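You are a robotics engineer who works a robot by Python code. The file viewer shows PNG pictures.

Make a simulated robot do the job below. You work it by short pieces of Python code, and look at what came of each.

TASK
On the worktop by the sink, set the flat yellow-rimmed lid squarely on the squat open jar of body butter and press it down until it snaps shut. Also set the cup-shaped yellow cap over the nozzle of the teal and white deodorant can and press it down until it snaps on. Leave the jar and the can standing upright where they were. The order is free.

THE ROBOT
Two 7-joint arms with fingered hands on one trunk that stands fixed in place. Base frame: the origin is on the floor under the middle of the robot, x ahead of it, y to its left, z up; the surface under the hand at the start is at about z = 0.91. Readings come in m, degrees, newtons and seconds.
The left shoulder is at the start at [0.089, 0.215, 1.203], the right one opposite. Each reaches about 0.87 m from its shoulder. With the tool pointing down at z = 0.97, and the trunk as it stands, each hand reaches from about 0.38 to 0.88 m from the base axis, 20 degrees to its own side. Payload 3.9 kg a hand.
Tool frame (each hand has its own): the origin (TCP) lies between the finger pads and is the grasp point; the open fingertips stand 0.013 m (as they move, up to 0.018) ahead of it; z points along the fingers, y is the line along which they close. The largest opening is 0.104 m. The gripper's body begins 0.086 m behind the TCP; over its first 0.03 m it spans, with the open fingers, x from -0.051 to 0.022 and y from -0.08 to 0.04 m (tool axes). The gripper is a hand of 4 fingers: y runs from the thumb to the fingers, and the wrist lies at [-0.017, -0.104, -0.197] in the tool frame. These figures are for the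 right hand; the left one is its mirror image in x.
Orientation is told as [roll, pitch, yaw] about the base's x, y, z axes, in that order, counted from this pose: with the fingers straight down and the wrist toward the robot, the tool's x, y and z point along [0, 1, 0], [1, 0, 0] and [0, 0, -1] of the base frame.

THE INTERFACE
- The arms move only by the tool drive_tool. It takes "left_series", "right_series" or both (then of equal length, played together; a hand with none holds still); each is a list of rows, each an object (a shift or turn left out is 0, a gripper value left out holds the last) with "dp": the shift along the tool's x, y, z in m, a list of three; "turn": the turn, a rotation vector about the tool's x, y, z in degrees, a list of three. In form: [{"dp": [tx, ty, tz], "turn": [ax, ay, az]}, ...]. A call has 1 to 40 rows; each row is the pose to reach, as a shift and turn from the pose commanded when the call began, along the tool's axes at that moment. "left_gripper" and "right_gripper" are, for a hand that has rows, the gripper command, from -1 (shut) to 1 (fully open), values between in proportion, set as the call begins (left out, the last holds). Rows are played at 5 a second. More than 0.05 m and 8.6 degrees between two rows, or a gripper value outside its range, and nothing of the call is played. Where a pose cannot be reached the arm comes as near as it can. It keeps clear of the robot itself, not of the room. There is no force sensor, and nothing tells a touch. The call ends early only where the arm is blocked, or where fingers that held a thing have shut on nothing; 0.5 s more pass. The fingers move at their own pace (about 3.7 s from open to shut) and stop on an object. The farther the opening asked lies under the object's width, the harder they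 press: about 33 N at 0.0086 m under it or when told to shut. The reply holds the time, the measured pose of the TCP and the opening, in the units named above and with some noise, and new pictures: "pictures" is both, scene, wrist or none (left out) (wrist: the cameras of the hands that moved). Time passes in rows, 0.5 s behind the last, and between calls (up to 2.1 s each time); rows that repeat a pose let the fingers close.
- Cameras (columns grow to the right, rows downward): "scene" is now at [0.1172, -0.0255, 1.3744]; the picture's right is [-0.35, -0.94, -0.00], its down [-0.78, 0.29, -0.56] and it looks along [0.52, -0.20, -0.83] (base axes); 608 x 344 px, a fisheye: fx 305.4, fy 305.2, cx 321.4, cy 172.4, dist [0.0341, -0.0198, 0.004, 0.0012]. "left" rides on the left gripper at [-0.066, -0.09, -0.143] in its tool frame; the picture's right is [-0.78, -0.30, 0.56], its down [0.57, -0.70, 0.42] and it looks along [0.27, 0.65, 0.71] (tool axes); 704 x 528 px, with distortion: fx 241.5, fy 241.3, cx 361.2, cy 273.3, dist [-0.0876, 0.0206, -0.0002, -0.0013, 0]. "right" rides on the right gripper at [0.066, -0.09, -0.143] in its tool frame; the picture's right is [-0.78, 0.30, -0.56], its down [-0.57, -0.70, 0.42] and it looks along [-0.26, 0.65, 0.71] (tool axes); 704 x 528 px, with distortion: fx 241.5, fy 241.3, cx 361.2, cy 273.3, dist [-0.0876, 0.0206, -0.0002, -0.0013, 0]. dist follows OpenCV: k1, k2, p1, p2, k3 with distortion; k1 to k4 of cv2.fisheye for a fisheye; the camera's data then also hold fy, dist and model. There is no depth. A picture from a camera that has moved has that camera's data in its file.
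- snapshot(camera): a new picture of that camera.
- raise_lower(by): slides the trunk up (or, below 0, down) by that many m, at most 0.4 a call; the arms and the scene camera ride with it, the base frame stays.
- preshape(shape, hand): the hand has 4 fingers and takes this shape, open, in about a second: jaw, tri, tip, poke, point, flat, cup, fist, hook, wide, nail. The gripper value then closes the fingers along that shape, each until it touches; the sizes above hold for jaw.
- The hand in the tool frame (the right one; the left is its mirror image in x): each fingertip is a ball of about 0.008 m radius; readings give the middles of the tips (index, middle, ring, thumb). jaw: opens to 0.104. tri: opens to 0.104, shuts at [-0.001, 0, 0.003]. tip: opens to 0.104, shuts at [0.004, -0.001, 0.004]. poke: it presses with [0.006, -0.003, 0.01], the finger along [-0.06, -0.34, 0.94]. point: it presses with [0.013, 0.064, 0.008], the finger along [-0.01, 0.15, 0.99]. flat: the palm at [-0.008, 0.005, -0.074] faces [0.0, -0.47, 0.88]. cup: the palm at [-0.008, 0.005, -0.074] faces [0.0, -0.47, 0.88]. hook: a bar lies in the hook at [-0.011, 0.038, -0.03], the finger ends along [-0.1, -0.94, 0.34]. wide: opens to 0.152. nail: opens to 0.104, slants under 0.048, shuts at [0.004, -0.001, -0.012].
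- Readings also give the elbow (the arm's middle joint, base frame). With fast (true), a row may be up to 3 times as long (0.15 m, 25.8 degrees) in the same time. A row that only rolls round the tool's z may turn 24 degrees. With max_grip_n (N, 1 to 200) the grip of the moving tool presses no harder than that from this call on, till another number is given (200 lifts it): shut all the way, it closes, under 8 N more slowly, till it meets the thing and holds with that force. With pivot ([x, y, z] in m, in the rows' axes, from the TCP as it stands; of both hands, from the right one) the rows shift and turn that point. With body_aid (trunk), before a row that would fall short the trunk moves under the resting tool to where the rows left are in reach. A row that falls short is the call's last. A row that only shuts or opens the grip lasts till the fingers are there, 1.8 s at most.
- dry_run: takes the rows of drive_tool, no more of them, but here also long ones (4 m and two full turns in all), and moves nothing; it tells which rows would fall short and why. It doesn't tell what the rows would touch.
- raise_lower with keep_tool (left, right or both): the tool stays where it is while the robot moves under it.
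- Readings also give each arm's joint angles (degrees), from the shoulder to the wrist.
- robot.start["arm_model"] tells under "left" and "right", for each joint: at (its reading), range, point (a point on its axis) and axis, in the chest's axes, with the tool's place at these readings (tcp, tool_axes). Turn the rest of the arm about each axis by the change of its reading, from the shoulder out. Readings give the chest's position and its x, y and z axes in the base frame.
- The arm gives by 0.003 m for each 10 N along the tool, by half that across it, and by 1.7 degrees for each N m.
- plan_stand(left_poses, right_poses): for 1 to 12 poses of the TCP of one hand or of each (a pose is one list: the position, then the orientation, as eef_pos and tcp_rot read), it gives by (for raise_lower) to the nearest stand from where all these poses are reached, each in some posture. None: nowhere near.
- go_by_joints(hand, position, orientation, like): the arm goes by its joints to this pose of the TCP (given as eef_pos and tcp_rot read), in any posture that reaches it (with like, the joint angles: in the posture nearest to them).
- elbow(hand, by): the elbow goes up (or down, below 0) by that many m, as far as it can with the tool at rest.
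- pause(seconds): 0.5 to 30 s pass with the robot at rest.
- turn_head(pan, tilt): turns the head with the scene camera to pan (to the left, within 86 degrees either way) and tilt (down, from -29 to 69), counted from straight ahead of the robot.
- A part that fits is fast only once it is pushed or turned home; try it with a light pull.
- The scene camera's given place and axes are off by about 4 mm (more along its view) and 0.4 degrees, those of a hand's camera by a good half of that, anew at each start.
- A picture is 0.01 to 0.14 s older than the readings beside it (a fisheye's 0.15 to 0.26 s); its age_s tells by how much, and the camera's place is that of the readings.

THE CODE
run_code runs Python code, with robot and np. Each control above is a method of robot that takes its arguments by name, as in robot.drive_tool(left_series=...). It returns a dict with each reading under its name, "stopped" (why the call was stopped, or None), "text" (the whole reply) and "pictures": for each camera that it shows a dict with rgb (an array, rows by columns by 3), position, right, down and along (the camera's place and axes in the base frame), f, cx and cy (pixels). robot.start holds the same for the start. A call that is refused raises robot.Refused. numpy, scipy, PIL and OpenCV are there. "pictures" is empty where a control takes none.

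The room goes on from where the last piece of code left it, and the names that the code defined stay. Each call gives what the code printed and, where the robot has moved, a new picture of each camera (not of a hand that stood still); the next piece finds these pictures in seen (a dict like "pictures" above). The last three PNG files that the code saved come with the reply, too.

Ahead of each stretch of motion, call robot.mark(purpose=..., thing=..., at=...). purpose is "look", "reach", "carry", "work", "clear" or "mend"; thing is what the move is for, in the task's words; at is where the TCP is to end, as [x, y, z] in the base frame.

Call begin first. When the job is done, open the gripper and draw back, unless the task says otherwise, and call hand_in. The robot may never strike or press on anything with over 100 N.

Request:
begin()

```text
The code runs in /workdir/runs/start0.
t: 0.0
left_eef_pos: [0.609, -0.0488, 1.1792]
left_tcp_rot: [0.0, 0.1, 0.0]
left_finger_gap: 0.104
left_shape: jaw
left_fingertips: [[-0.0123, 0.059, 0.0035], [0.0115, 0.0597, 0.004], [0.0353, 0.0605, -0.0001], [-0.0002, -0.0589, 0.0009]]
left_joint angles: [113.8, 40.9, -81.4, 72.5, -94.1, 78.5, -122.5]
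left_elbow: [0.3381, 0.2677, 1.3408]
right_eef_pos: [0.4329, -0.4247, 1.2147]
right_tcp_rot: [0.0, 0.0, 0.1]
right_finger_gap: 0.1039
right_shape: jaw
right_fingertips: [[0.0119, 0.0597, 0.0033], [-0.0109, 0.0592, 0.0035], [-0.0349, 0.0593, 0.0003], [-0.0002, -0.0601, 0.0011]]
right_joint angles: [1.2, 82.4, 44.6, 121.7, 89.0, -100.5, 27.0]
right_elbow: [0.0944, -0.5121, 1.1563]
trunk travel left (down, up): [-0.628, 0.312]
chest position: [0.0007, -0.0009, 1.1755]
chest axes: [[1.0, 0.0, -0.0002], [0.0, 1.0, 0.0002], [0.0002, -0.0002, 1.0]]
head pan, tilt: [-20.7, 56.1]
at 0 s; pictures: scene, right, left
```

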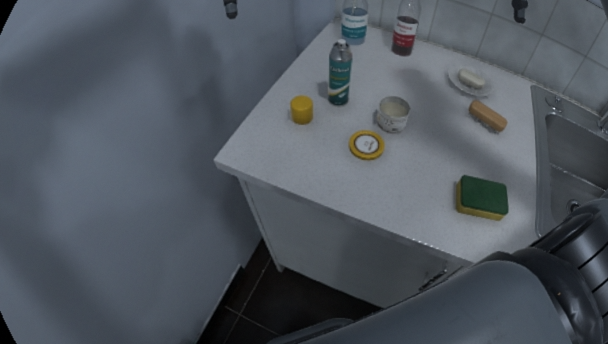

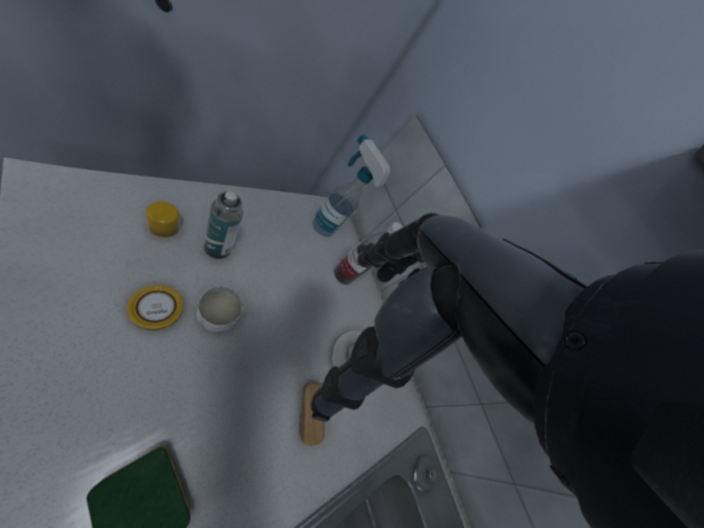

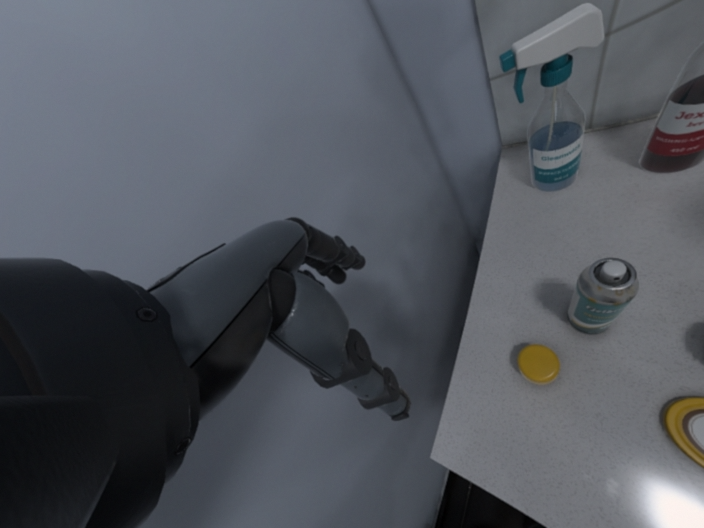

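```python
import cv2, json
from PIL import Image
S=robot.start
print(S.keys())
for k,p in S['pictures'].items():
    print(k,{a:(b if a!='rgb' else b.shape) for a,b in p.items()})
print(S['arm_model'])
def crop(p,box,sc,name,gain=1.0):
    im=p['rgb'] if isinstance(p,dict) else p
    x0,y0,x1,y1=box
    c=cv2.resize(im[y0:y1,x0:x1],None,fx=sc,fy=sc,interpolation=cv2.INTER_CUBIC)
    c=np.clip(c.astype(float)*gain,0,255).astype(np.uint8)
    Image.fromarray(c).save(name)
P0=S['pictures']
crop(P0['scene'],(270,20,430,180),6,'a.png',1.4)
crop(P0['right'],(110,175,270,345),6,'b.png',1.4)
crop(P0['left'],(494,240,704,480),4,'c.png',1.4)
```

```text
dict_keys(['stopped', 'text', 't', 'left_eef_pos', 'left_tcp_rot', 'left_finger_gap', 'left_shape', 'left_fingertips', 'left_joint angles', 'left_elbow', 'right_eef_pos', 'right_tcp_rot', 'right_finger_gap', 'right_shape', 'right_fingertips', 'right_joint angles', 'right_elbow', 'trunk travel left (down, up)', 'chest position', 'chest axes', 'head pan, tilt', 'pictures', 'arm_model'])
scene {'position': array([ 0.1172, -0.0255,  1.3744]), 'right': array([-3.529e-01, -9.357e-01, -1.000e-04]), 'down': array([-0.7767,  0.293 , -0.5575]), 'along': array([ 0.5217, -0.1967, -0.8302]), 'f': 305.4, 'cx': 321.4, 'cy': 172.4, 'fy': 305.2, 'dist': array([ 0.0341, -0.0198,  0.004 ,  0.0012]), 'model': 'fisheye', 'age_s': 0.235, 'rgb': (344, 608, 3)}
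right {'position': array([ 0.3421, -0.3573,  1.3603]), 'right': array([ 0.2978, -0.7751,  0.5573]), 'down': array([-0.7007, -0.5739, -0.4238]), 'along': array([ 0.6483, -0.2642, -0.714 ]), 'f': 241.5, 'cx': 361.2, 'cy': 273.3, 'fy': 241.3, 'dist': array([-0.0876,  0.0206, -0.0002, -0.0013,  0.    ]), 'model': 'radial', 'age_s': 0.093, 'rgb': (528, 704, 3)}
left {'position': array([ 0.5185, -0.114 ,  1.3221]), 'right': array([-0.2953, -0.7758, -0.5576]), 'down': array([-0.7015,  0.5722, -0.4248]), 'along': array([ 0.6487,  0.2658, -0.7131]), 'f': 241.5, 'cx': 361.2, 'cy': 273.3, 'fy': 241.3, 'dist': array([-0.0876,  0.0206, -0.0002, -0.0013,  0.    ]), 'model': 'radial', 'age_s': 0.094, 'rgb': (528, 704, 3)}
{'left': {'at': [113.81, 40.94, -81.41, 72.52, -94.14, 78.48, -122.52], 'range': [[-66.0, 170.0], [-23.0, 147.0], [-147.0, 147.0], [2.0, 144.0], [-164.0, 164.0], [-115.0, 115.0], [-172.0, 172.0]], 'point': [[0.0698, 0.1537, 0.0001], [0.0886, 0.2147, 0.0276], [0.1612, 0.2386, 0.0686], [0.3398, 0.2661, 0.1646], [0.4199, 0.1924, 0.1951], [0.504, -0.0321, 0.2005], [0.5371, -0.0321, 0.1566]], 'axis': [[0.0001, -0.9554, -0.2954], [-0.4039, -0.2702, 0.874], [-0.8373, -0.2757, -0.4722], [0.4544, 0.1294, -0.8813], [-0.5416, 0.8257, -0.158], [0.6726, 0.5383, 0.5077], [-0.6023, -0.0003, 0.7983]], 'slides': [False, False, False, False, False, False, False], 'tcp': [0.6086, -0.0489, 0.004], 'tool_axes': [[-0.0008, 1.0, -0.0002], [1.0, 0.0008, 0.0006], [0.0006, -0.0002, -1.0]]}, 'right': {'at': [1.18, 82.44, 44.61, 121.74, 89.03, -100.52, 27.01], 'range': [[-66.0, 170.0], [-23.0, 147.0], [-147.0, 147.0], [2.0, 144.0], [-164.0, 164.0], [-115.0, 115.0], [-172.0, 172.0]], 'point': [[0.0698, -0.1534, 0.0001], [0.0702, -0.2229, 0.0001], [0.071, -0.3089, -0.0113], [0.0935, -0.5121, -0.0167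], [0.169, -0.4899, 0.0645], [0.3279, -0.4412, 0.2373], [0.3611, -0.4412, 0.1934]], 'axis': [[-0.0001, -0.9553, 0.2957], [-0.9998, -0.0061, -0.0198], [0.0086, -0.9913, -0.1314], [-0.7155, -0.0979, 0.6917], [0.5895, 0.4467, 0.673], [0.3627, -0.8909, 0.2736], [0.602, -0.0001, -0.7985]], 'slides': [False, False, False, False, False, False, False], 'tcp': [0.4324, -0.4245, 0.0408], 'tool_axes': [[0.0, 1.0, -0.0002], [1.0, 0.0, 0.0002], [0.0002, -0.0002, -1.0]]}}
at 0 s; pictures: a.png, b.png, c.png
```

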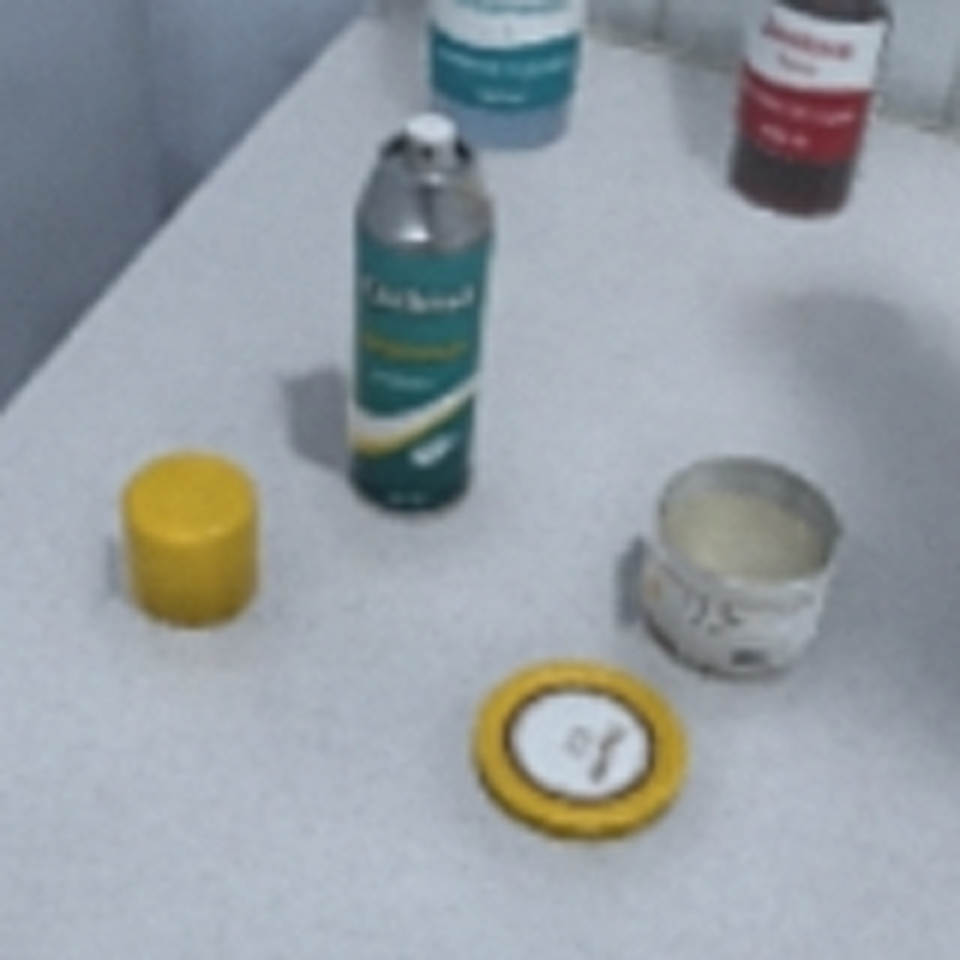

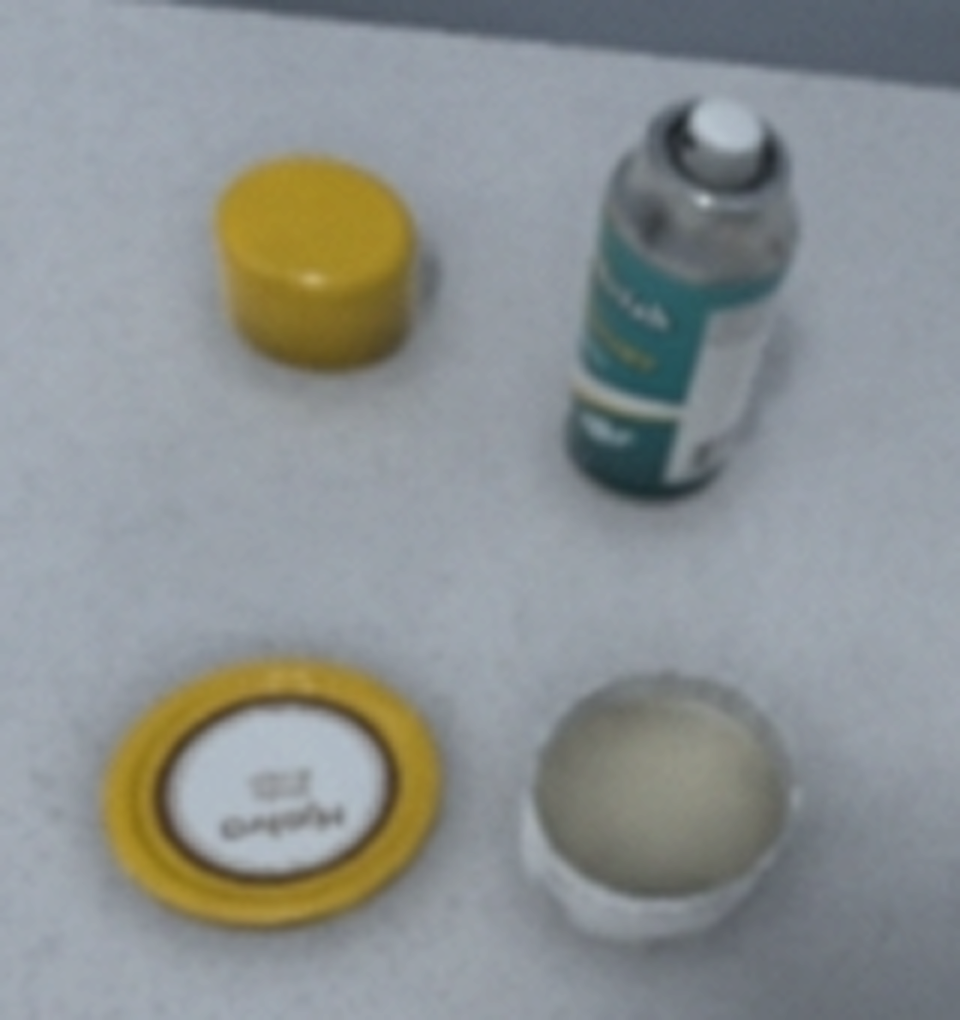

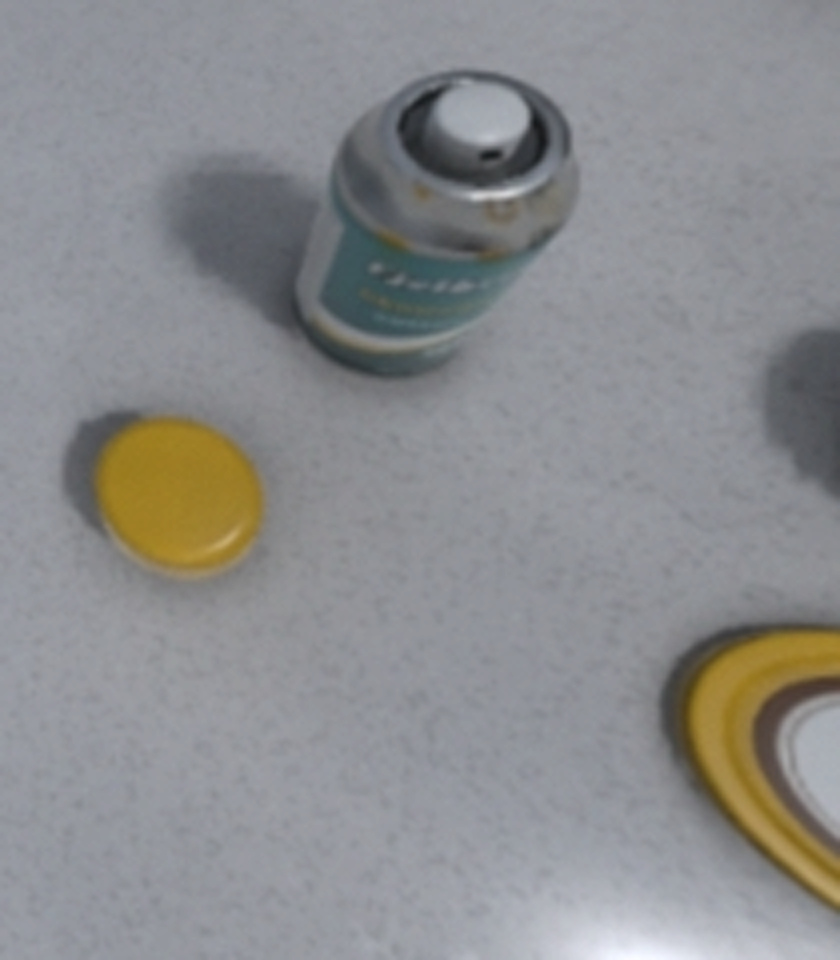

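```python
from scipy.optimize import least_squares
from scipy.spatial.transform import Rotation as Rot
def camR(p): 
    R=np.array([p['right'],p['down'],p['along']],float)
    u,s,vt=np.linalg.svd(R); return u@vt
def Kof(p): return np.array([[p['f'],0,p['cx']],[0,p['fy'],p['cy']],[0,0,1.]])
def proj(p,X):
    X=np.atleast_2d(X).astype(float)
    c=(X-p['position'])@camR(p).T
    x=c[:,0]/c[:,2]; y=c[:,1]/c[:,2]; d=p['dist']
    if p['model']=='fisheye':
        r=np.hypot(x,y); th=np.arctan(r)
        td=th*(1+d[0]*th**2+d[1]*th**4+d[2]*th**6+d[3]*th**8)
        s=td/np.maximum(r,1e-12); xd=x*s; yd=y*s
    else:
        r2=x*x+y*y; k=1+d[0]*r2+d[1]*r2**2+d[4]*r2**3
        xd=x*k+2*d[2]*x*y+d[3]*(r2+2*x*x); yd=y*k+d[2]*(r2+2*y*y)+2*d[3]*x*y
    return np.stack([p['f']*xd+p['cx'],p['fy']*yd+p['cy']],1)
def ray(p,uv):
    uv=np.atleast_2d(uv).astype(float).reshape(-1,1,2)
    if p['model']=='fisheye':
        n=cv2.fisheye.undistortPoints(uv,Kof(p),np.array(p['dist'],float))
    else:
        n=cv2.undistortPointsIter(uv,Kof(p),np.array(p['dist'],float),None,None,(cv2.TERM_CRITERIA_COUNT|cv2.TERM_CRITERIA_EPS,100,1e-10))
    n=n.reshape(-1,2); v=np.c_[n,np.ones(len(n))]@camR(p)
    return v/np.linalg.norm(v,axis=1,keepdims=True)
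def onz(p,uv,z):
    v=ray(p,uv); t=(z-p['position'][2])/v[:,2]
    return p['position']+v*t[:,None]
def tri(obs):
    A=np.zeros((3,3)); b=np.zeros(3)
    for p,uv in obs:
        v=ray(p,uv)[0]; M=np.eye(3)-np.outer(v,v); A+=M; b+=M@p['position']
    X=np.linalg.solve(A,b)
    return X,[np.round(proj(p,X)[0]-np.array(uv),2) for p,uv in obs]
def avg(cam,n=8):
    ps=[robot.snapshot(camera=cam)['pictures'][cam] for i in range(n)]
    q=dict(ps[0]); q['rgb']=np.mean([p['rgb'].astype(np.float32) for p in ps],0)
    for k in ['position','right','down','along']: q[k]=np.mean([p[k] for p in ps],0)
    q['sd']=np.std([p['position'] for p in ps],0)
    return q
A0={c:avg(c) for c in ['scene','left','right']}
for c in A0: print(c,A0[c]['position'],A0[c]['sd'],A0[c]['along'])
def cc(box,sc,u,v): return (box[0]+(u+.5)/sc-.5, box[1]+(v+.5)/sc-.5)
bs,br,bl=(270,20),(110,175),(494,240)
print('nozzle top',tri([(P0['scene'],cc(bs,6,430,128)),(P0['right'],cc(br,6,726,124)),(P0['left'],cc(bl,4,482,114))]))
print('cap top',tri([(P0['scene'],cc(bs,6,190,497)),(P0['right'],cc(br,6,315,220)),(P0['left'],cc(bl,4,180,492))]))
print('lid top',tri([(P0['scene'],cc(bs,6,580,742)),(P0['right'],cc(br,6,277,790))]))
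print('jar top',tri([(P0['scene'],cc(bs,6,748,520)),(P0['right'],cc(br,6,665,787))]))
print('corner',tri([(P0['scene'],(215,160)),(P0['right'],(4,157)),(P0['left'],(431,457))]))
crop(A0['scene'],(270,20,430,180),6,'a.png',1.4)
crop(A0['right'],(110,175,270,345),6,'b.png',1.4)
crop(A0['left'],(494,240,704,480),4,'c.png',1.4)
```

```text
scene [ 0.1172 -0.0255  1.3744] [1.38777878e-17 0.00000000e+00 2.22044605e-16] [ 0.5217 -0.1967 -0.8302]
left [ 0.5185 -0.114   1.3221] [0. 0. 0.] [ 0.6487  0.2658 -0.7131]
right [ 0.3421 -0.3573  1.3603] [5.55111512e-17 0.00000000e+00 2.22044605e-16] [ 0.6483 -0.2642 -0.714 ]
nozzle top (array([ 0.58117362, -0.23774779,  1.06316988]), [array([-1.34, -0.55]), array([0.11, 1.28]), array([ 2.  , -0.39])])
cap top (array([ 0.5578092 , -0.14614768,  0.953037  ]), [array([-1.01, -0.9 ]), array([0.38, 1.41]), array([0.4, 0.6])])
lid top (array([ 0.43680321, -0.23750641,  0.92055237]), [array([-0.57, -0.48]), array([-0.12,  0.96])])
jar top (array([ 0.47561306, -0.31424641,  0.96046851]), [array([-0.47, -0.39]), array([-0.07,  0.79])])
corner (array([0.51437078, 0.05122885, 0.91076192]), [array([-1.45, -1.6 ]), array([3.35, 3.59]), array([-0.23,  1.66])])
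at 0 s; pictures: a.png, b.png, c.png
```

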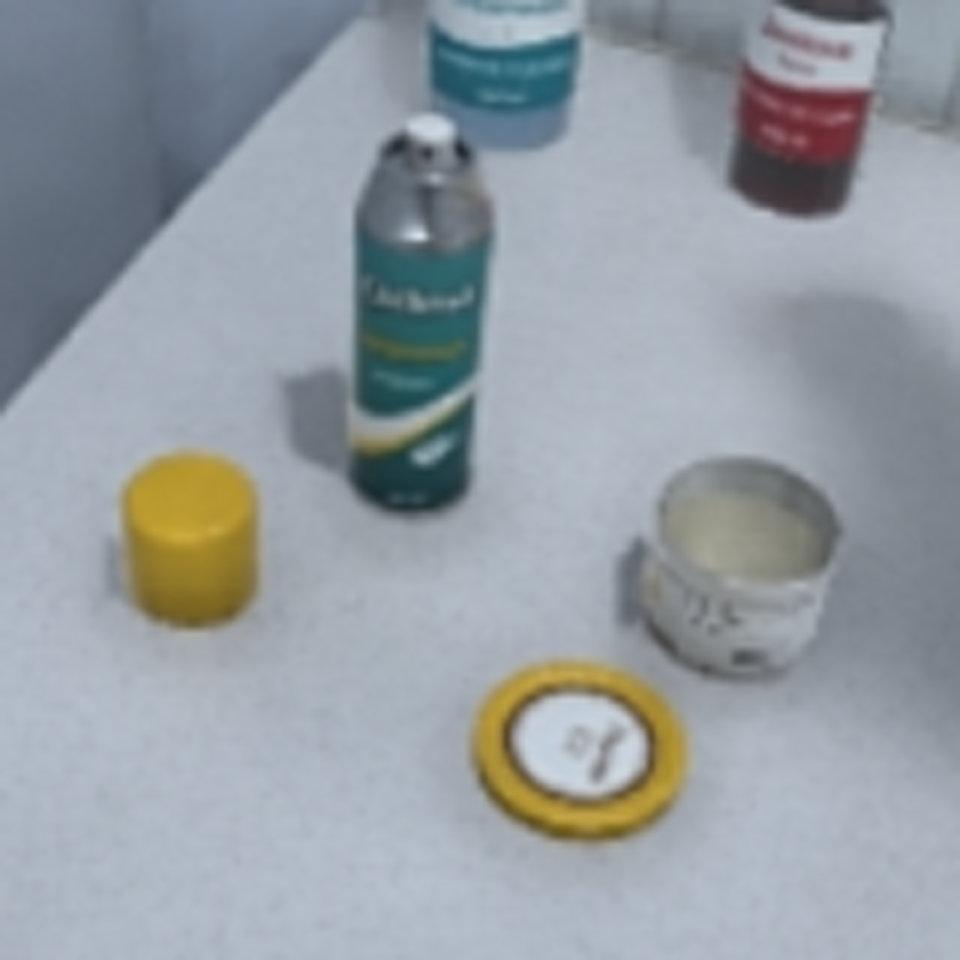

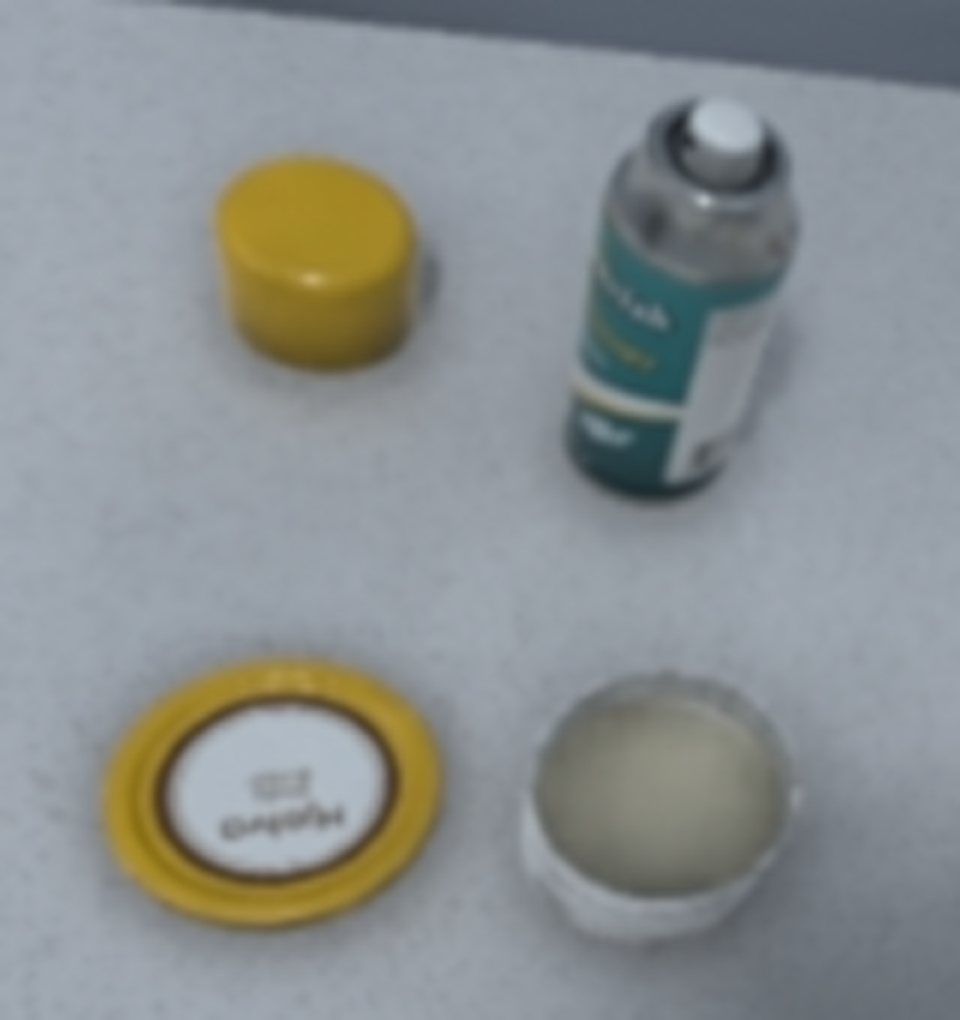

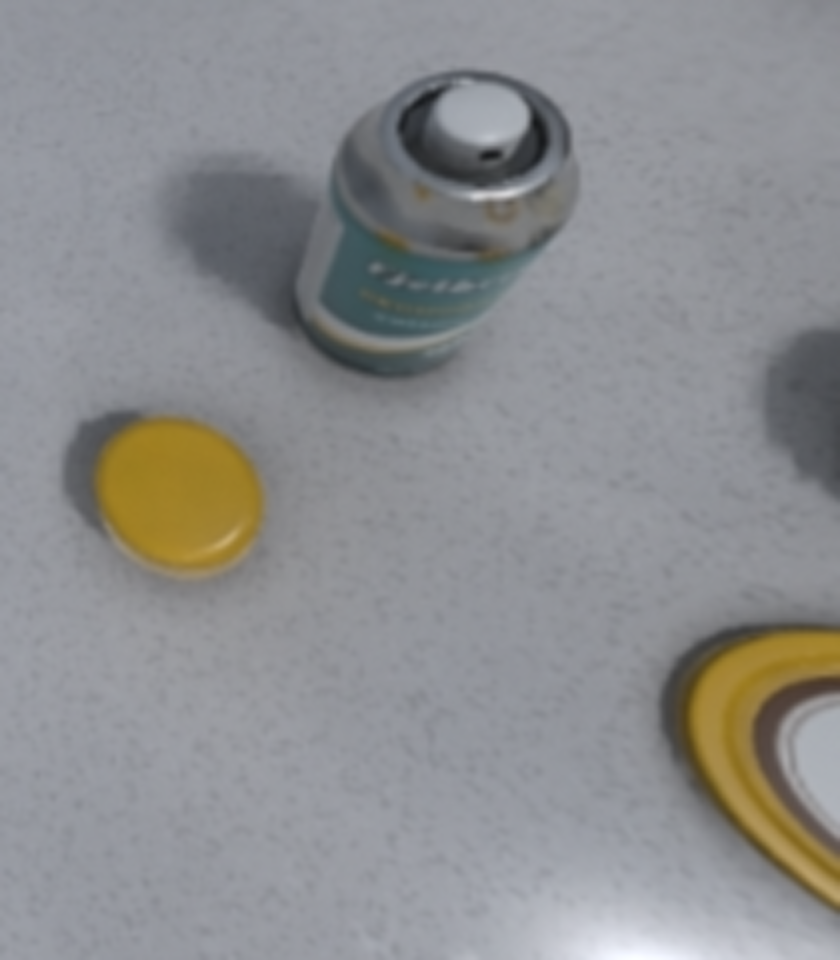

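```python
def fitc(P):
    P=np.array(P)[:,:2]
    r=least_squares(lambda q:np.hypot(*(P-q[:2]).T)-q[2],[*P.mean(0),0.02])
    return np.round(r.x,4),np.round(np.abs(r.fun).max(),4)
def pts(box,sc,l): return np.array([cc(box,sc,*u) for u in l])
E={}
E['cap_top']={'scene':pts(bs,6,[(124,497),(190,454),(258,497),(190,541),(143,466),(238,466)]),
 'right':pts(br,6,[(217,215),(305,156),(416,232),(320,283),(243,172),(383,182)]),
 'left':pts(bl,4,[(96,480),(165,418),(264,500),(195,568),(118,432),(235,445),(125,540)])}
E['cap_bot']={'scene':pts(bs,6,[(132,592),(155,617),(195,627),(235,617),(258,590)]),
 'right':pts(br,6,[(232,322),(270,356),(330,369),(380,358),(410,322)])}
E['lid_ring']={'scene':pts(bs,6,[(505,742),(580,687),(657,745),(580,802),(527,703),(635,704),(527,783),(635,785)]),
 'right':pts(br,6,[(155,795),(285,696),(401,780),(270,886),(200,722),(370,722),(185,858),(360,850)]),
 'left':pts(bl,4,[(754,730),(785,688),(835,677),(775,790),(835,858)])}
E['lid_out']={'scene':pts(bs,6,[(475,740),(577,661),(688,745),(505,685),(655,686)]),
 'right':pts(br,6,[(105,800),(290,659),(441,778),(170,694),(400,694)]),
 'left':pts(bl,4,[(686,720),(720,655),(800,631),(720,800),(830,895)])}
E['jar_in']={'scene':pts(bs,6,[(659,515),(745,460),(837,525),(755,582),(682,475),(810,478),(690,562),(815,565)]),
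 'right':pts(br,6,[(538,790),(670,678),(790,785),(655,898),(580,708),(755,708),(575,868),(745,862)])}
E['jar_bot']={'scene':pts(bs,6,[(645,620),(680,660),(740,677),(790,665),(815,635)])}
E['can_bot']={'scene':pts(bs,6,[(352,478),(372,503),(410,513),(450,503),(470,478)]),
 'right':pts(br,6,[(567,440),(595,480),(655,498),(705,483)]),
 'left':pts(bl,4,[(296,300),(320,347),(385,374),(435,368),(457,348)])}
E['can_lab']={'scene':pts(bs,6,[(360,230),(390,251),(425,256),(460,250),(490,228)]),
 'right':pts(br,6,[(606,215),(640,262),(700,286),(750,282),(785,260)]),
 'left':pts(bl,4,[(335,185),(370,228),(430,252),(490,256),(545,242)])}
E['can_in']={'right':pts(br,6,[(665,140),(690,180),(725,192),(765,182),(779,150)]),
 'left':pts(bl,4,[(398,128),(420,165),(480,184),(530,168),(547,135),(415,98)])}
Z={'cap_top':.953,'cap_bot':.91,'lid_ring':.9205,'lid_out':.9205,'jar_in':.9605,'jar_bot':.91,'can_bot':.91,'can_lab':1.03,'can_in':1.052}
for k in E:
    for c in E[k]:
        print(k,c,Z[k],*fitc(onz(P0[c],E[k][c],Z[k])))
```

```text
cap_top scene 0.953 [ 0.5549 -0.1473  0.0221] 0.0008
cap_top right 0.953 [ 0.5604 -0.1443  0.0218] 0.001
cap_top left 0.953 [ 0.5595 -0.1457  0.0223] 0.0004
cap_bot scene 0.91 [ 0.5575 -0.1482  0.0228] 0.0003
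cap_bot right 0.91 [ 0.5608 -0.1429  0.0227] 0.0002
lid_ring scene 0.9205 [ 0.4349 -0.2384  0.0244] 0.0011
lid_ring right 0.9205 [ 0.4391 -0.2369  0.0251] 0.0007
lid_ring left 0.9205 [ 0.4404 -0.2368  0.0258] 0.0003
lid_out scene 0.9205 [ 0.4352 -0.2394  0.0347] 0.0009
lid_out right 0.9205 [ 0.4397 -0.2365  0.0345] 0.0001
lid_out left 0.9205 [ 0.443  -0.2354  0.0327] 0.0004
jar_in scene 0.9605 [ 0.475  -0.3155  0.0301] 0.0024
jar_in right 0.9605 [ 0.4778 -0.3135  0.0294] 0.0013
jar_bot scene 0.91 [ 0.4792 -0.3199  0.0316] 0.0003
can_bot scene 0.91 [ 0.5831 -0.2408  0.0222] 0.0004
can_bot right 0.91 [ 0.5856 -0.2345  0.0231] 0.0001
can_bot left 0.91 [ 0.583  -0.2388  0.0229] 0.0005
can_lab scene 1.03 [ 0.577  -0.2376  0.0222] 0.0005
can_lab right 1.03 [ 0.581  -0.2369  0.0223] 0.0002
can_lab left 1.03 [ 0.5838 -0.2391  0.0245] 0.0003
can_in right 1.052 [ 0.585  -0.2359  0.0132] 0.0006
can_in left 1.052 [ 0.5825 -0.237   0.0126] 0.0002
at 0 s; pictures: none, as the robot has not moved
```

```python
from scipy.spatial.transform import Slerp
from scipy.interpolate import CubicSpline, BSpline
R0=np.array([[0,1,0],[1,0,0],[0,0,-1.]]).T
def Rof(rpy): return Rot.from_euler('xyz',rpy,degrees=True).as_matrix()@R0
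CMD={'left':(np.array([0.609,-0.0490,1.1792]),Rof([0,0,0])),'right':(np.array([0.4329,-0.4247,1.2147]),Rof([0,0,0.05]))}
def rows_from(h,poses):
    p0,Rc=CMD[h]
    return [{'dp':(Rc.T@(np.array(p)-p0)).tolist(),'turn':Rot.from_matrix(Rc.T@R).as_rotvec(degrees=True).tolist()} for p,R in poses]
def path(h,ctrl,rpy=None,n=None,vmax=0.035,Rend=None):
    # Bezier from the commanded pose through control points, eased
    p0,Rc=CMD[h]; C=np.array([p0]+[np.array(c,float) for c in ctrl])
    R1=Rend if Rend is not None else (Rc if rpy is None else Rof(rpy))
    k=len(C)-1; sp=BSpline(np.r_[np.zeros(k+1),np.ones(k+1)],C,k)
    u=np.linspace(0,1,400); Q=sp(u); L=np.r_[0,np.cumsum(np.linalg.norm(np.diff(Q,axis=0),axis=1))]
    ang=np.degrees(Rot.from_matrix(Rc.T@R1).magnitude())
    if n is None: n=int(max(2,np.ceil(1.5*L[-1]/vmax),np.ceil(1.5*ang/7)))
    t=np.arange(1,n+1)/n; s=3*t**2-2*t**3
    sl=Slerp([0,1],Rot.from_matrix([Rc,R1]))
    return [(sp(np.interp(si*L[-1],L,u)) if L[-1]>1e-9 else p0,sl(min(si,1)).as_matrix()) for si in s]
LOG=[]
def show(r,h):
    print('t',r['t'],'stopped',r['stopped'],'| pos',r[h+'_eef_pos'],'rot',r[h+'_tcp_rot'],'gap',r[h+'_finger_gap'],'| cmd',np.round(CMD[h][0],4))
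    print('  tips',r[h+'_fingertips'],'\n  joints',r[h+'_joint angles'],'elbow',r[h+'_elbow'],'chest',r['chest position'])
def play(h,poses,grip=None,**kw):
    a={h+'_series':rows_from(h,poses)}
    if grip is not None: a[h+'_gripper']=grip
    r=robot.drive_tool(**a,**kw); CMD[h]=(np.array(poses[-1][0]),poses[-1][1]); LOG.append((h,CMD[h],r)); show(r,h)
    if r['stopped']: print(r['text'])
    return r
def gv(w): return w/0.052-1
print(robot.dry_run(right_series=rows_from('right',[([0.439,-0.237,0.99],Rof([0,0,28])),([0.439,-0.237,0.927],Rof([0,0,28])),([0.439,-0.237,1.0],Rof([0,0,28])),([0.478,-0.315,1.0],Rof([0,0,28])),([0.478,-0.315,0.955],Rof([0,0,28]))]))['text'])
for yw in [0,-20]:
    print(robot.dry_run(left_series=rows_from('left',[([0.559,-0.146,1.0],Rof([0,0,yw])),([0.559,-0.146,0.94],Rof([0,0,yw])),([0.559,-0.146,1.11],Rof([0,0,yw])),([0.583,-0.238,1.11],Rof([0,0,yw])),([0.583,-0.238,1.05],Rof([0,0,yw]))]))['text'])
print('worktop left edge',onz(P0['left'],[(431,457),(502,150)],0.91))
print('wall foot',onz(P0['scene'],[(197,343),(243,268),(262,240)],0.0))
```

```text
every row is in reach
right fingertips at the last pose, as now bent (base frame): [[0.524, -0.277, 0.953], [0.536, -0.297, 0.952], [0.546, -0.318, 0.956], [0.425, -0.343, 0.955]]
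every row is in reach
left fingertips at the last pose, as now bent (base frame): [[0.642, -0.25, 1.047], [0.643, -0.227, 1.046], [0.643, -0.203, 1.05], [0.523, -0.238, 1.049]]
every row is in reach
left fingertips at the last pose, as now bent (base frame): [[0.634, -0.27, 1.047], [0.643, -0.248, 1.046], [0.651, -0.226, 1.05], [0.527, -0.218, 1.049]]
worktop left edge [[ 0.51613544  0.05022131  0.91      ]
 [ 0.93907915 -0.37263689  0.91      ]]
wall foot [[0.32358444 0.48528437 0.        ]
 [0.60644706 0.18156157 0.        ]
 [0.71393125 0.05616649 0.        ]]
at 0 s; pictures: scene
```

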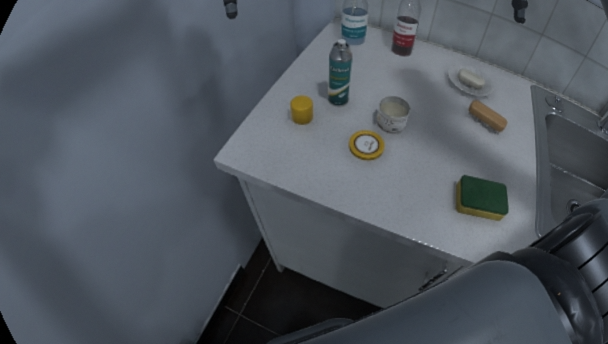

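```python
robot.mark(purpose='reach',thing='flat yellow-rimmed lid',at=[0.439,-0.237,0.928])
r=robot.preshape(shape='tri',hand='right'); show(r,'right')
r=play('right',path('right',[[0.436,-0.25,1.15],[0.439,-0.237,0.975]],rpy=[0,0,28],vmax=0.042),grip=gv(0.09))
A1={c:avg(c,6) for c in ['scene','left','right']}
crop(A1['right'],(200,170,500,470),3,'a.png',1.5)
```

```text
t 0.9 stopped None | pos [0.4329, -0.4247, 1.2148] rot [0.0, 0.0, 0.1] gap 0.1037 | cmd [ 0.4329 -0.4247  1.2147]
  tips [[0.0119, 0.0597, 0.0033], [-0.0109, 0.0592, 0.0035], [-0.03, -0.0063, -0.051], [-0.0002, -0.0601, 0.0011]] 
  joints [1.2, 82.4, 44.6, 121.8, 89.0, -100.5, 27.0] elbow [0.0944, -0.5121, 1.1563] chest [0.0006, -0.0009, 1.1755]
t 4.1 stopped None | pos [0.44, -0.2369, 0.9766] rot [-0.1, 0.0, 27.8] gap 0.0911 | cmd [ 0.439 -0.237  0.975]
  tips [[0.0119, 0.0521, 0.0038], [-0.0113, 0.0537, 0.0038], [-0.0304, -0.0072, -0.0546], [0.0, -0.0546, 0.0028]] 
  joints [-57.0, 105.8, 46.7, 143.3, 70.3, -38.1, 35.8] elbow [0.0793, -0.4985, 1.2606] chest [0.0006, -0.0008, 1.1753]
at 4 s; pictures: scene, right, a.png
```

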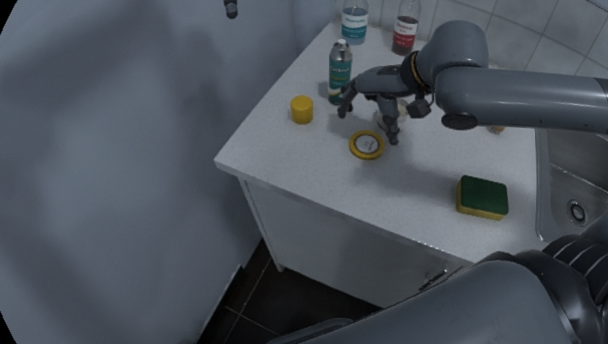

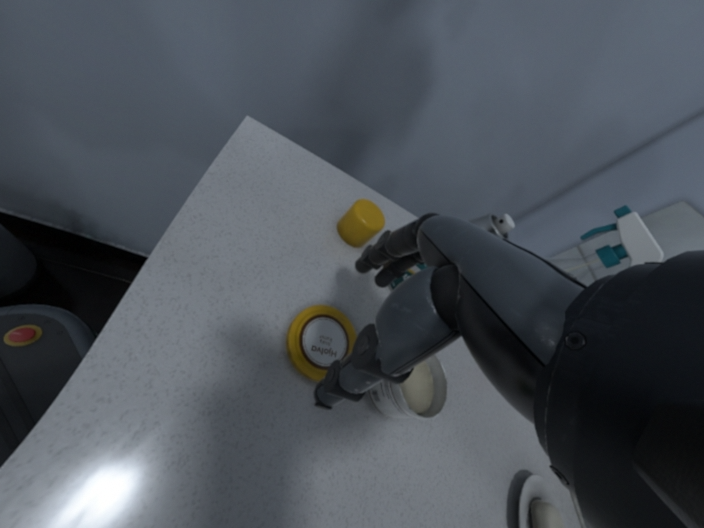

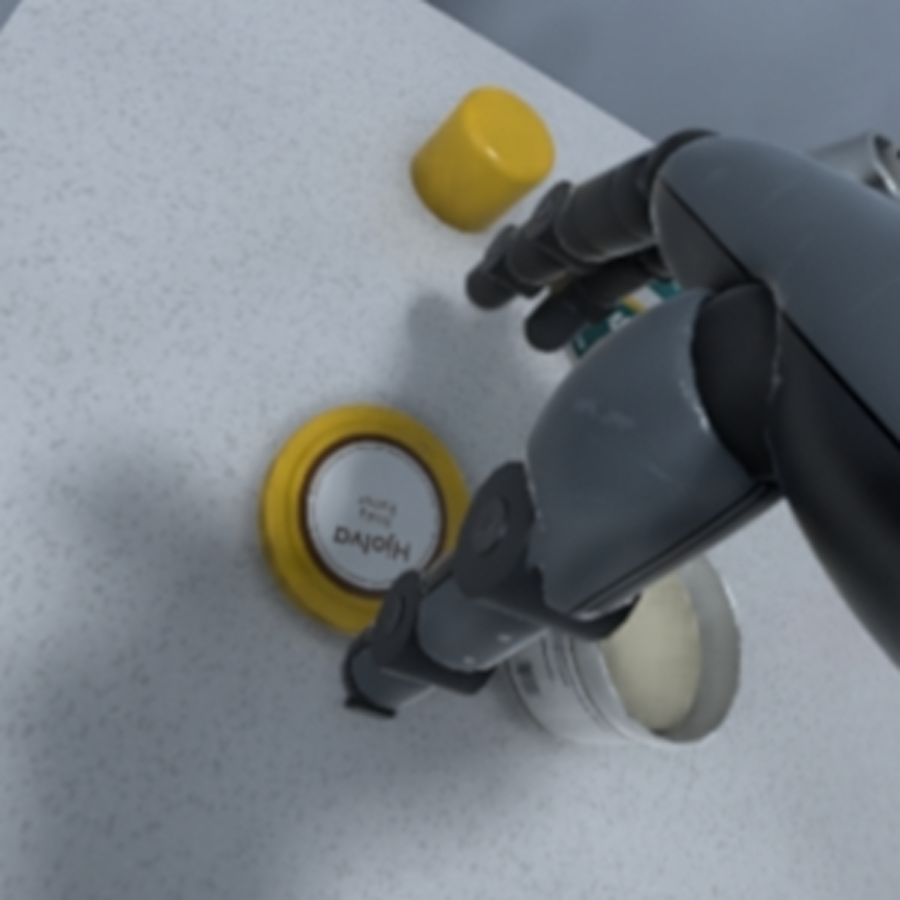

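```python
from scipy.ndimage import map_coordinates, gaussian_filter
def ortho(p,z,x0,x1,y0,y1,res=0.0005):
    xs=np.arange(x0,x1,res); ys=np.arange(y0,y1,res)
    X,Y=np.meshgrid(xs,ys,indexing='ij')
    uv=proj(p,np.c_[X.ravel(),Y.ravel(),np.full(X.size,z)])
    g=p['rgb'].astype(np.float32).mean(2)
    return map_coordinates(g,[uv[:,1],uv[:,0]],order=3,cval=0).reshape(X.shape)
def hp(o,s1=1.5,s2=6): return gaussian_filter(o,s1)-gaussian_filter(o,s2)
B=(0.22,0.72,-0.5,0.06)
os_=[ortho(p,0.91,*B) for p in [A1['right'],A0['left'],A0['right'],A0['scene']]]
im=np.vstack([np.hstack([np.clip(128+40*hp(o),0,255) for o in os_[:2]]),np.hstack([np.clip(128+80*hp(o),0,255) for o in os_[2:]])]).astype(np.uint8)
Image.fromarray(im).resize((1344,1200)).save('a.png')
crop(A1['right'],(275,290,455,430),6,'b.png',1.6)
crop(A1['left'],(494,240,704,528),4,'c.png',1.4)
print(A1['right']['position'],A1['right']['along'],seen['right']['position'])
```

```text
[ 0.3282 -0.22    1.1194] [ 0.698   0.07   -0.7126] [ 0.3282 -0.22    1.1194]
at 4 s; pictures: a.png, b.png, c.png
```

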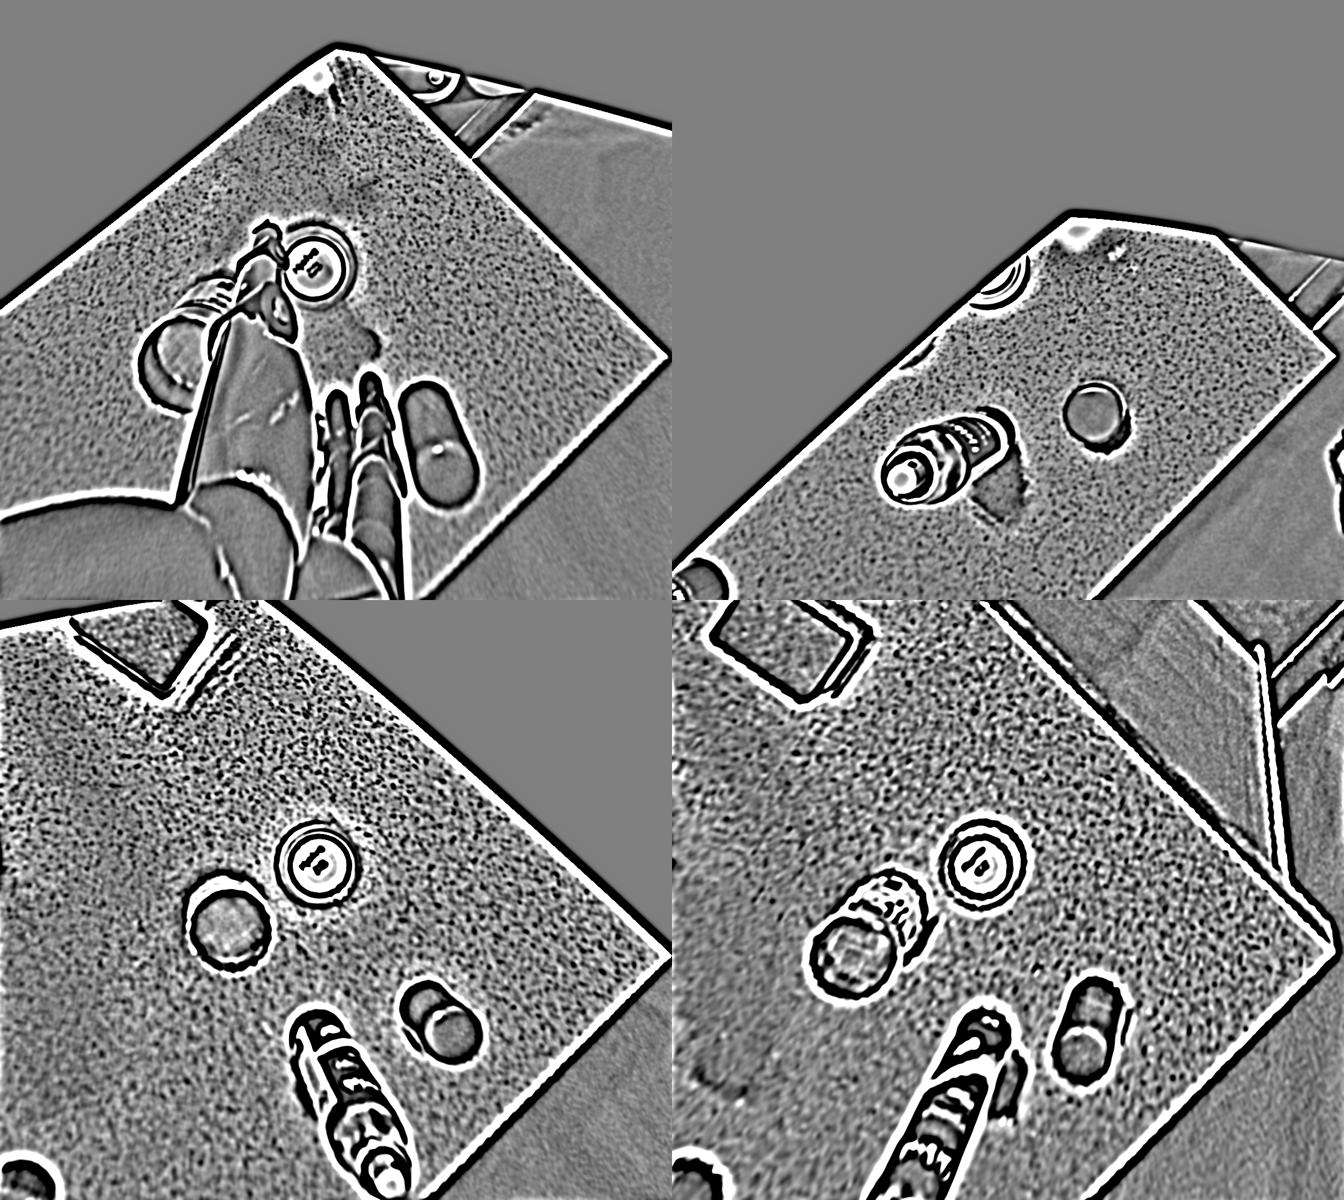

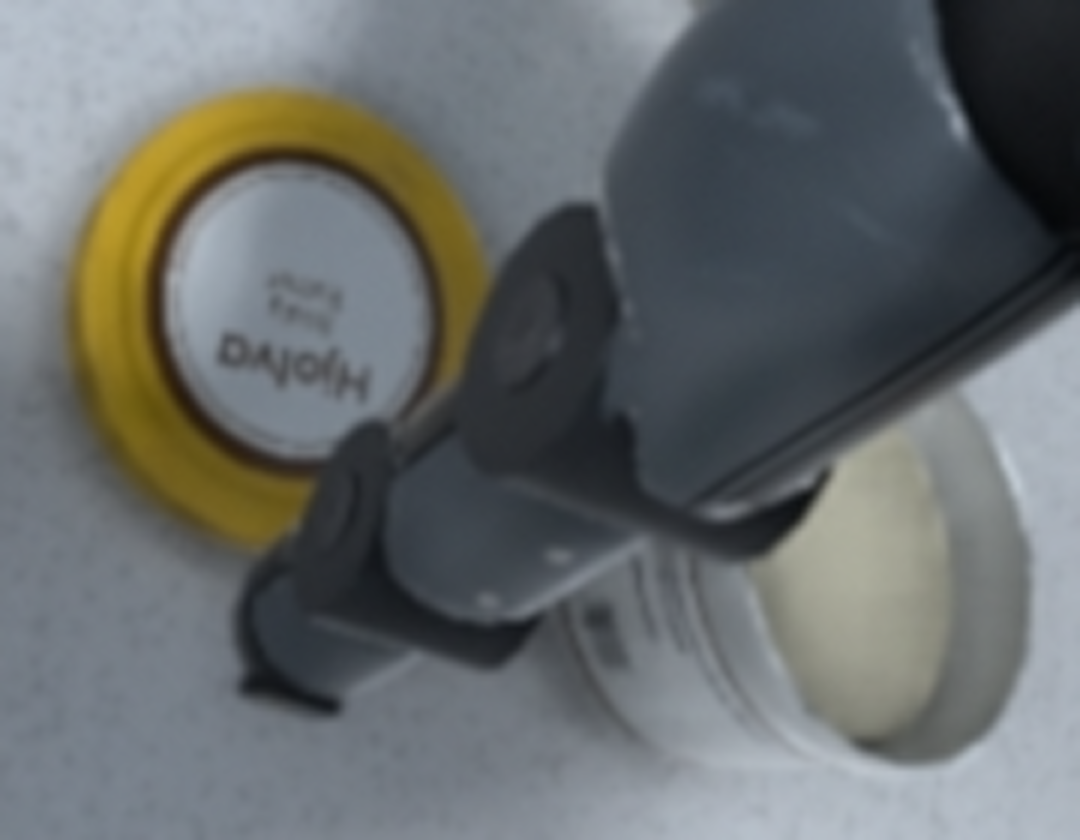

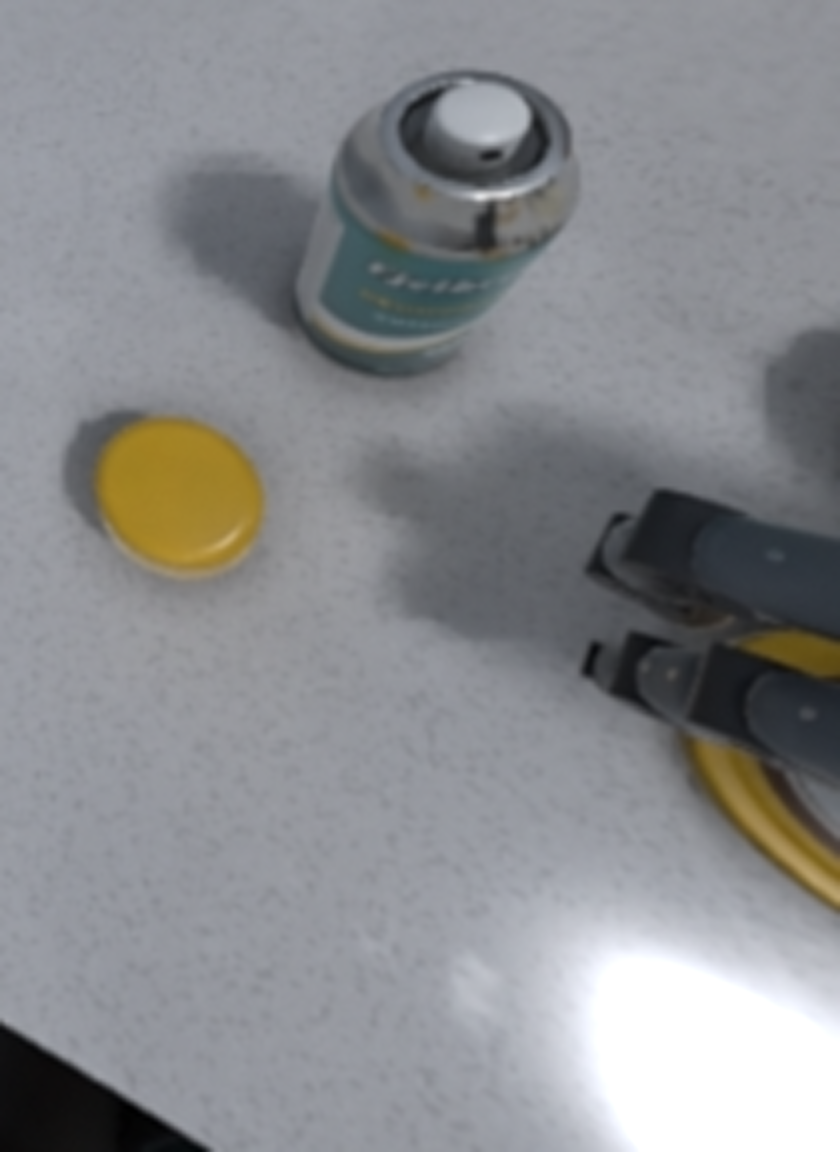

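```python
RES=0.0005
def prep(p,z=0.91,Bx=None):
    o=ortho(p,z,*(Bx or B)); h=hp(o,2.0,7)
    bad=gaussian_filter(((np.abs(h)>5)|(o<60)).astype(np.float32),3)>0.02
    h=np.clip(h,-4,4); h[bad]=0
    return h.astype(np.float32),bad
def match(pa,pb,ha,hb,z=0.91,w=32,s=20,step=40,th=0.45):
    (a,ba),(b,bb)=ha,hb; out=[]
    for i in range(w+s,a.shape[0]-w-s,step):
        for j in range(w+s,a.shape[1]-w-s,step):
            x=B[0]+i*RES; y=B[2]+j*RES
            if x+y>0.54 or x-y<0.49: continue
            if ba[i-w:i+w+1,j-w:j+w+1].mean()>0.1 or bb[i-w:i+w+1,j-w:j+w+1].mean()>0.1: continue
            m=cv2.matchTemplate(b[i-w-s:i+w+s+1,j-w-s:j+w+s+1],a[i-w:i+w+1,j-w:j+w+1],cv2.TM_CCOEFF_NORMED)
            k,l=np.unravel_index(m.argmax(),m.shape)
            if m.max()<th or k in(0,2*s) or l in(0,2*s): continue
            dk=0.5*(m[k-1,l]-m[k+1,l])/(m[k-1,l]-2*m[k,l]+m[k+1,l]); dl=0.5*(m[k,l-1]-m[k,l+1])/(m[k,l-1]-2*m[k,l]+m[k,l+1])
            out.append(np.r_[proj(pa,[x,y,z])[0],proj(pb,[x+(k+dk-s)*RES,y+(l+dl-s)*RES,z])[0],m.max()])
    return np.array(out)
V={'s0':('scene',A0['scene']),'l0':('left',A0['left']),'r0':('right',A0['right']),'r1':('right',A1['right'])}
H={k:prep(v[1]) for k,v in V.items()}
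M={}
import itertools
for a,b in itertools.combinations(V,2):
    M[a,b]=match(V[a][1],V[b][1],H[a],H[b]); print(a,b,len(M[a,b]),M[a,b][:,4].mean() if len(M[a,b]) else 0)
def corr(p,e):
    R=camR(p); q=dict(p); q['position']=p['position']+R.T@e[:3]
    R2=Rot.from_rotvec(e[3:6]).as_matrix()@R
    q['right'],q['down'],q['along']=R2; return q
CAMS=['scene','left','right']
SIG={'scene':np.r_[.003,.003,.005,np.radians([.3]*3)],'left':np.r_[.0016,.0016,.0028,np.radians([.17]*3)],'right':np.r_[.0016,.0016,.0028,np.radians([.17]*3)]}
SV=np.r_[[.0002]*3,np.radians([.04]*3)]
def unpack(x):
    ec={c:x[1+6*i:7+6*i]*SIG[c] for i,c in enumerate(CAMS)}
    return 0.91+x[0]*0.004,ec,{k:corr(v[1],ec[v[0]]+x[19+6*i:25+6*i]*SV) for i,(k,v) in enumerate(V.items())}
def resid(x,split=False):
    z,ec,C=unpack(x); o={}
    for (a,b),m in M.items():
        if len(m)<3: continue
        o[a,b]=((onz(C[a],m[:,:2],z)-onz(C[b],m[:,2:4],z))[:,:2]).ravel()
    if split: return o
    d=np.concatenate(list(o.values()))/0.0004
    d=np.sign(d)*np.sqrt(2*np.log1p(d*d/2))
    return np.r_[d,x]
def solve():
    global Z0,EC,C,sol
    sol=least_squares(resid,np.zeros(19+6*len(V)))
    Z0,EC,C=unpack(sol.x); cov=np.linalg.inv(sol.jac.T@sol.jac)
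    print('z0',Z0,'+-',np.sqrt(cov[0,0])*0.004)
    for i,c in enumerate(CAMS): print(c,np.round(EC[c][:3]*1e3,2),np.round(np.degrees(EC[c][3:]),2),'sd',np.round(np.sqrt(np.diag(cov))[1+6*i:4+6*i]*SIG[c][:3]*1e3,2))
    print({k:round(float(np.median(np.abs(v))*1e3),3) for k,v in resid(sol.x,True).items()}); print('view',np.round(np.abs(sol.x[19:]).max(),2))
solve()
```

```text
s0 l0 89 0.6192707941773232
s0 r0 240 0.6767052059372266
s0 r1 124 0.6697962906572127
l0 r0 103 0.777536433298611
l0 r1 54 0.8780915091435114
r0 r1 147 0.8154887893572956
z0 0.9086331823346387 +- 0.0014377553041189871
scene [-4.21 -2.53  2.91] [ 0.1  -0.19  0.02] sd [0.81 0.89 1.22]
left [-1.82 -0.68 -0.28] [ 0.03 -0.13  0.08] sd [1.02 0.98 1.32]
right [-0.93  0.33  2.73] [ 0.06 -0.13  0.12] sd [0.86 0.79 1.19]
{('s0', 'l0'): 0.182, ('s0', 'r0'): 0.16, ('s0', 'r1'): 0.141, ('l0', 'r0'): 0.074, ('l0', 'r1'): 0.05, ('r0', 'r1'): 0.091}
view 0.78
at 4 s; pictures: none, as the robot has not moved
```

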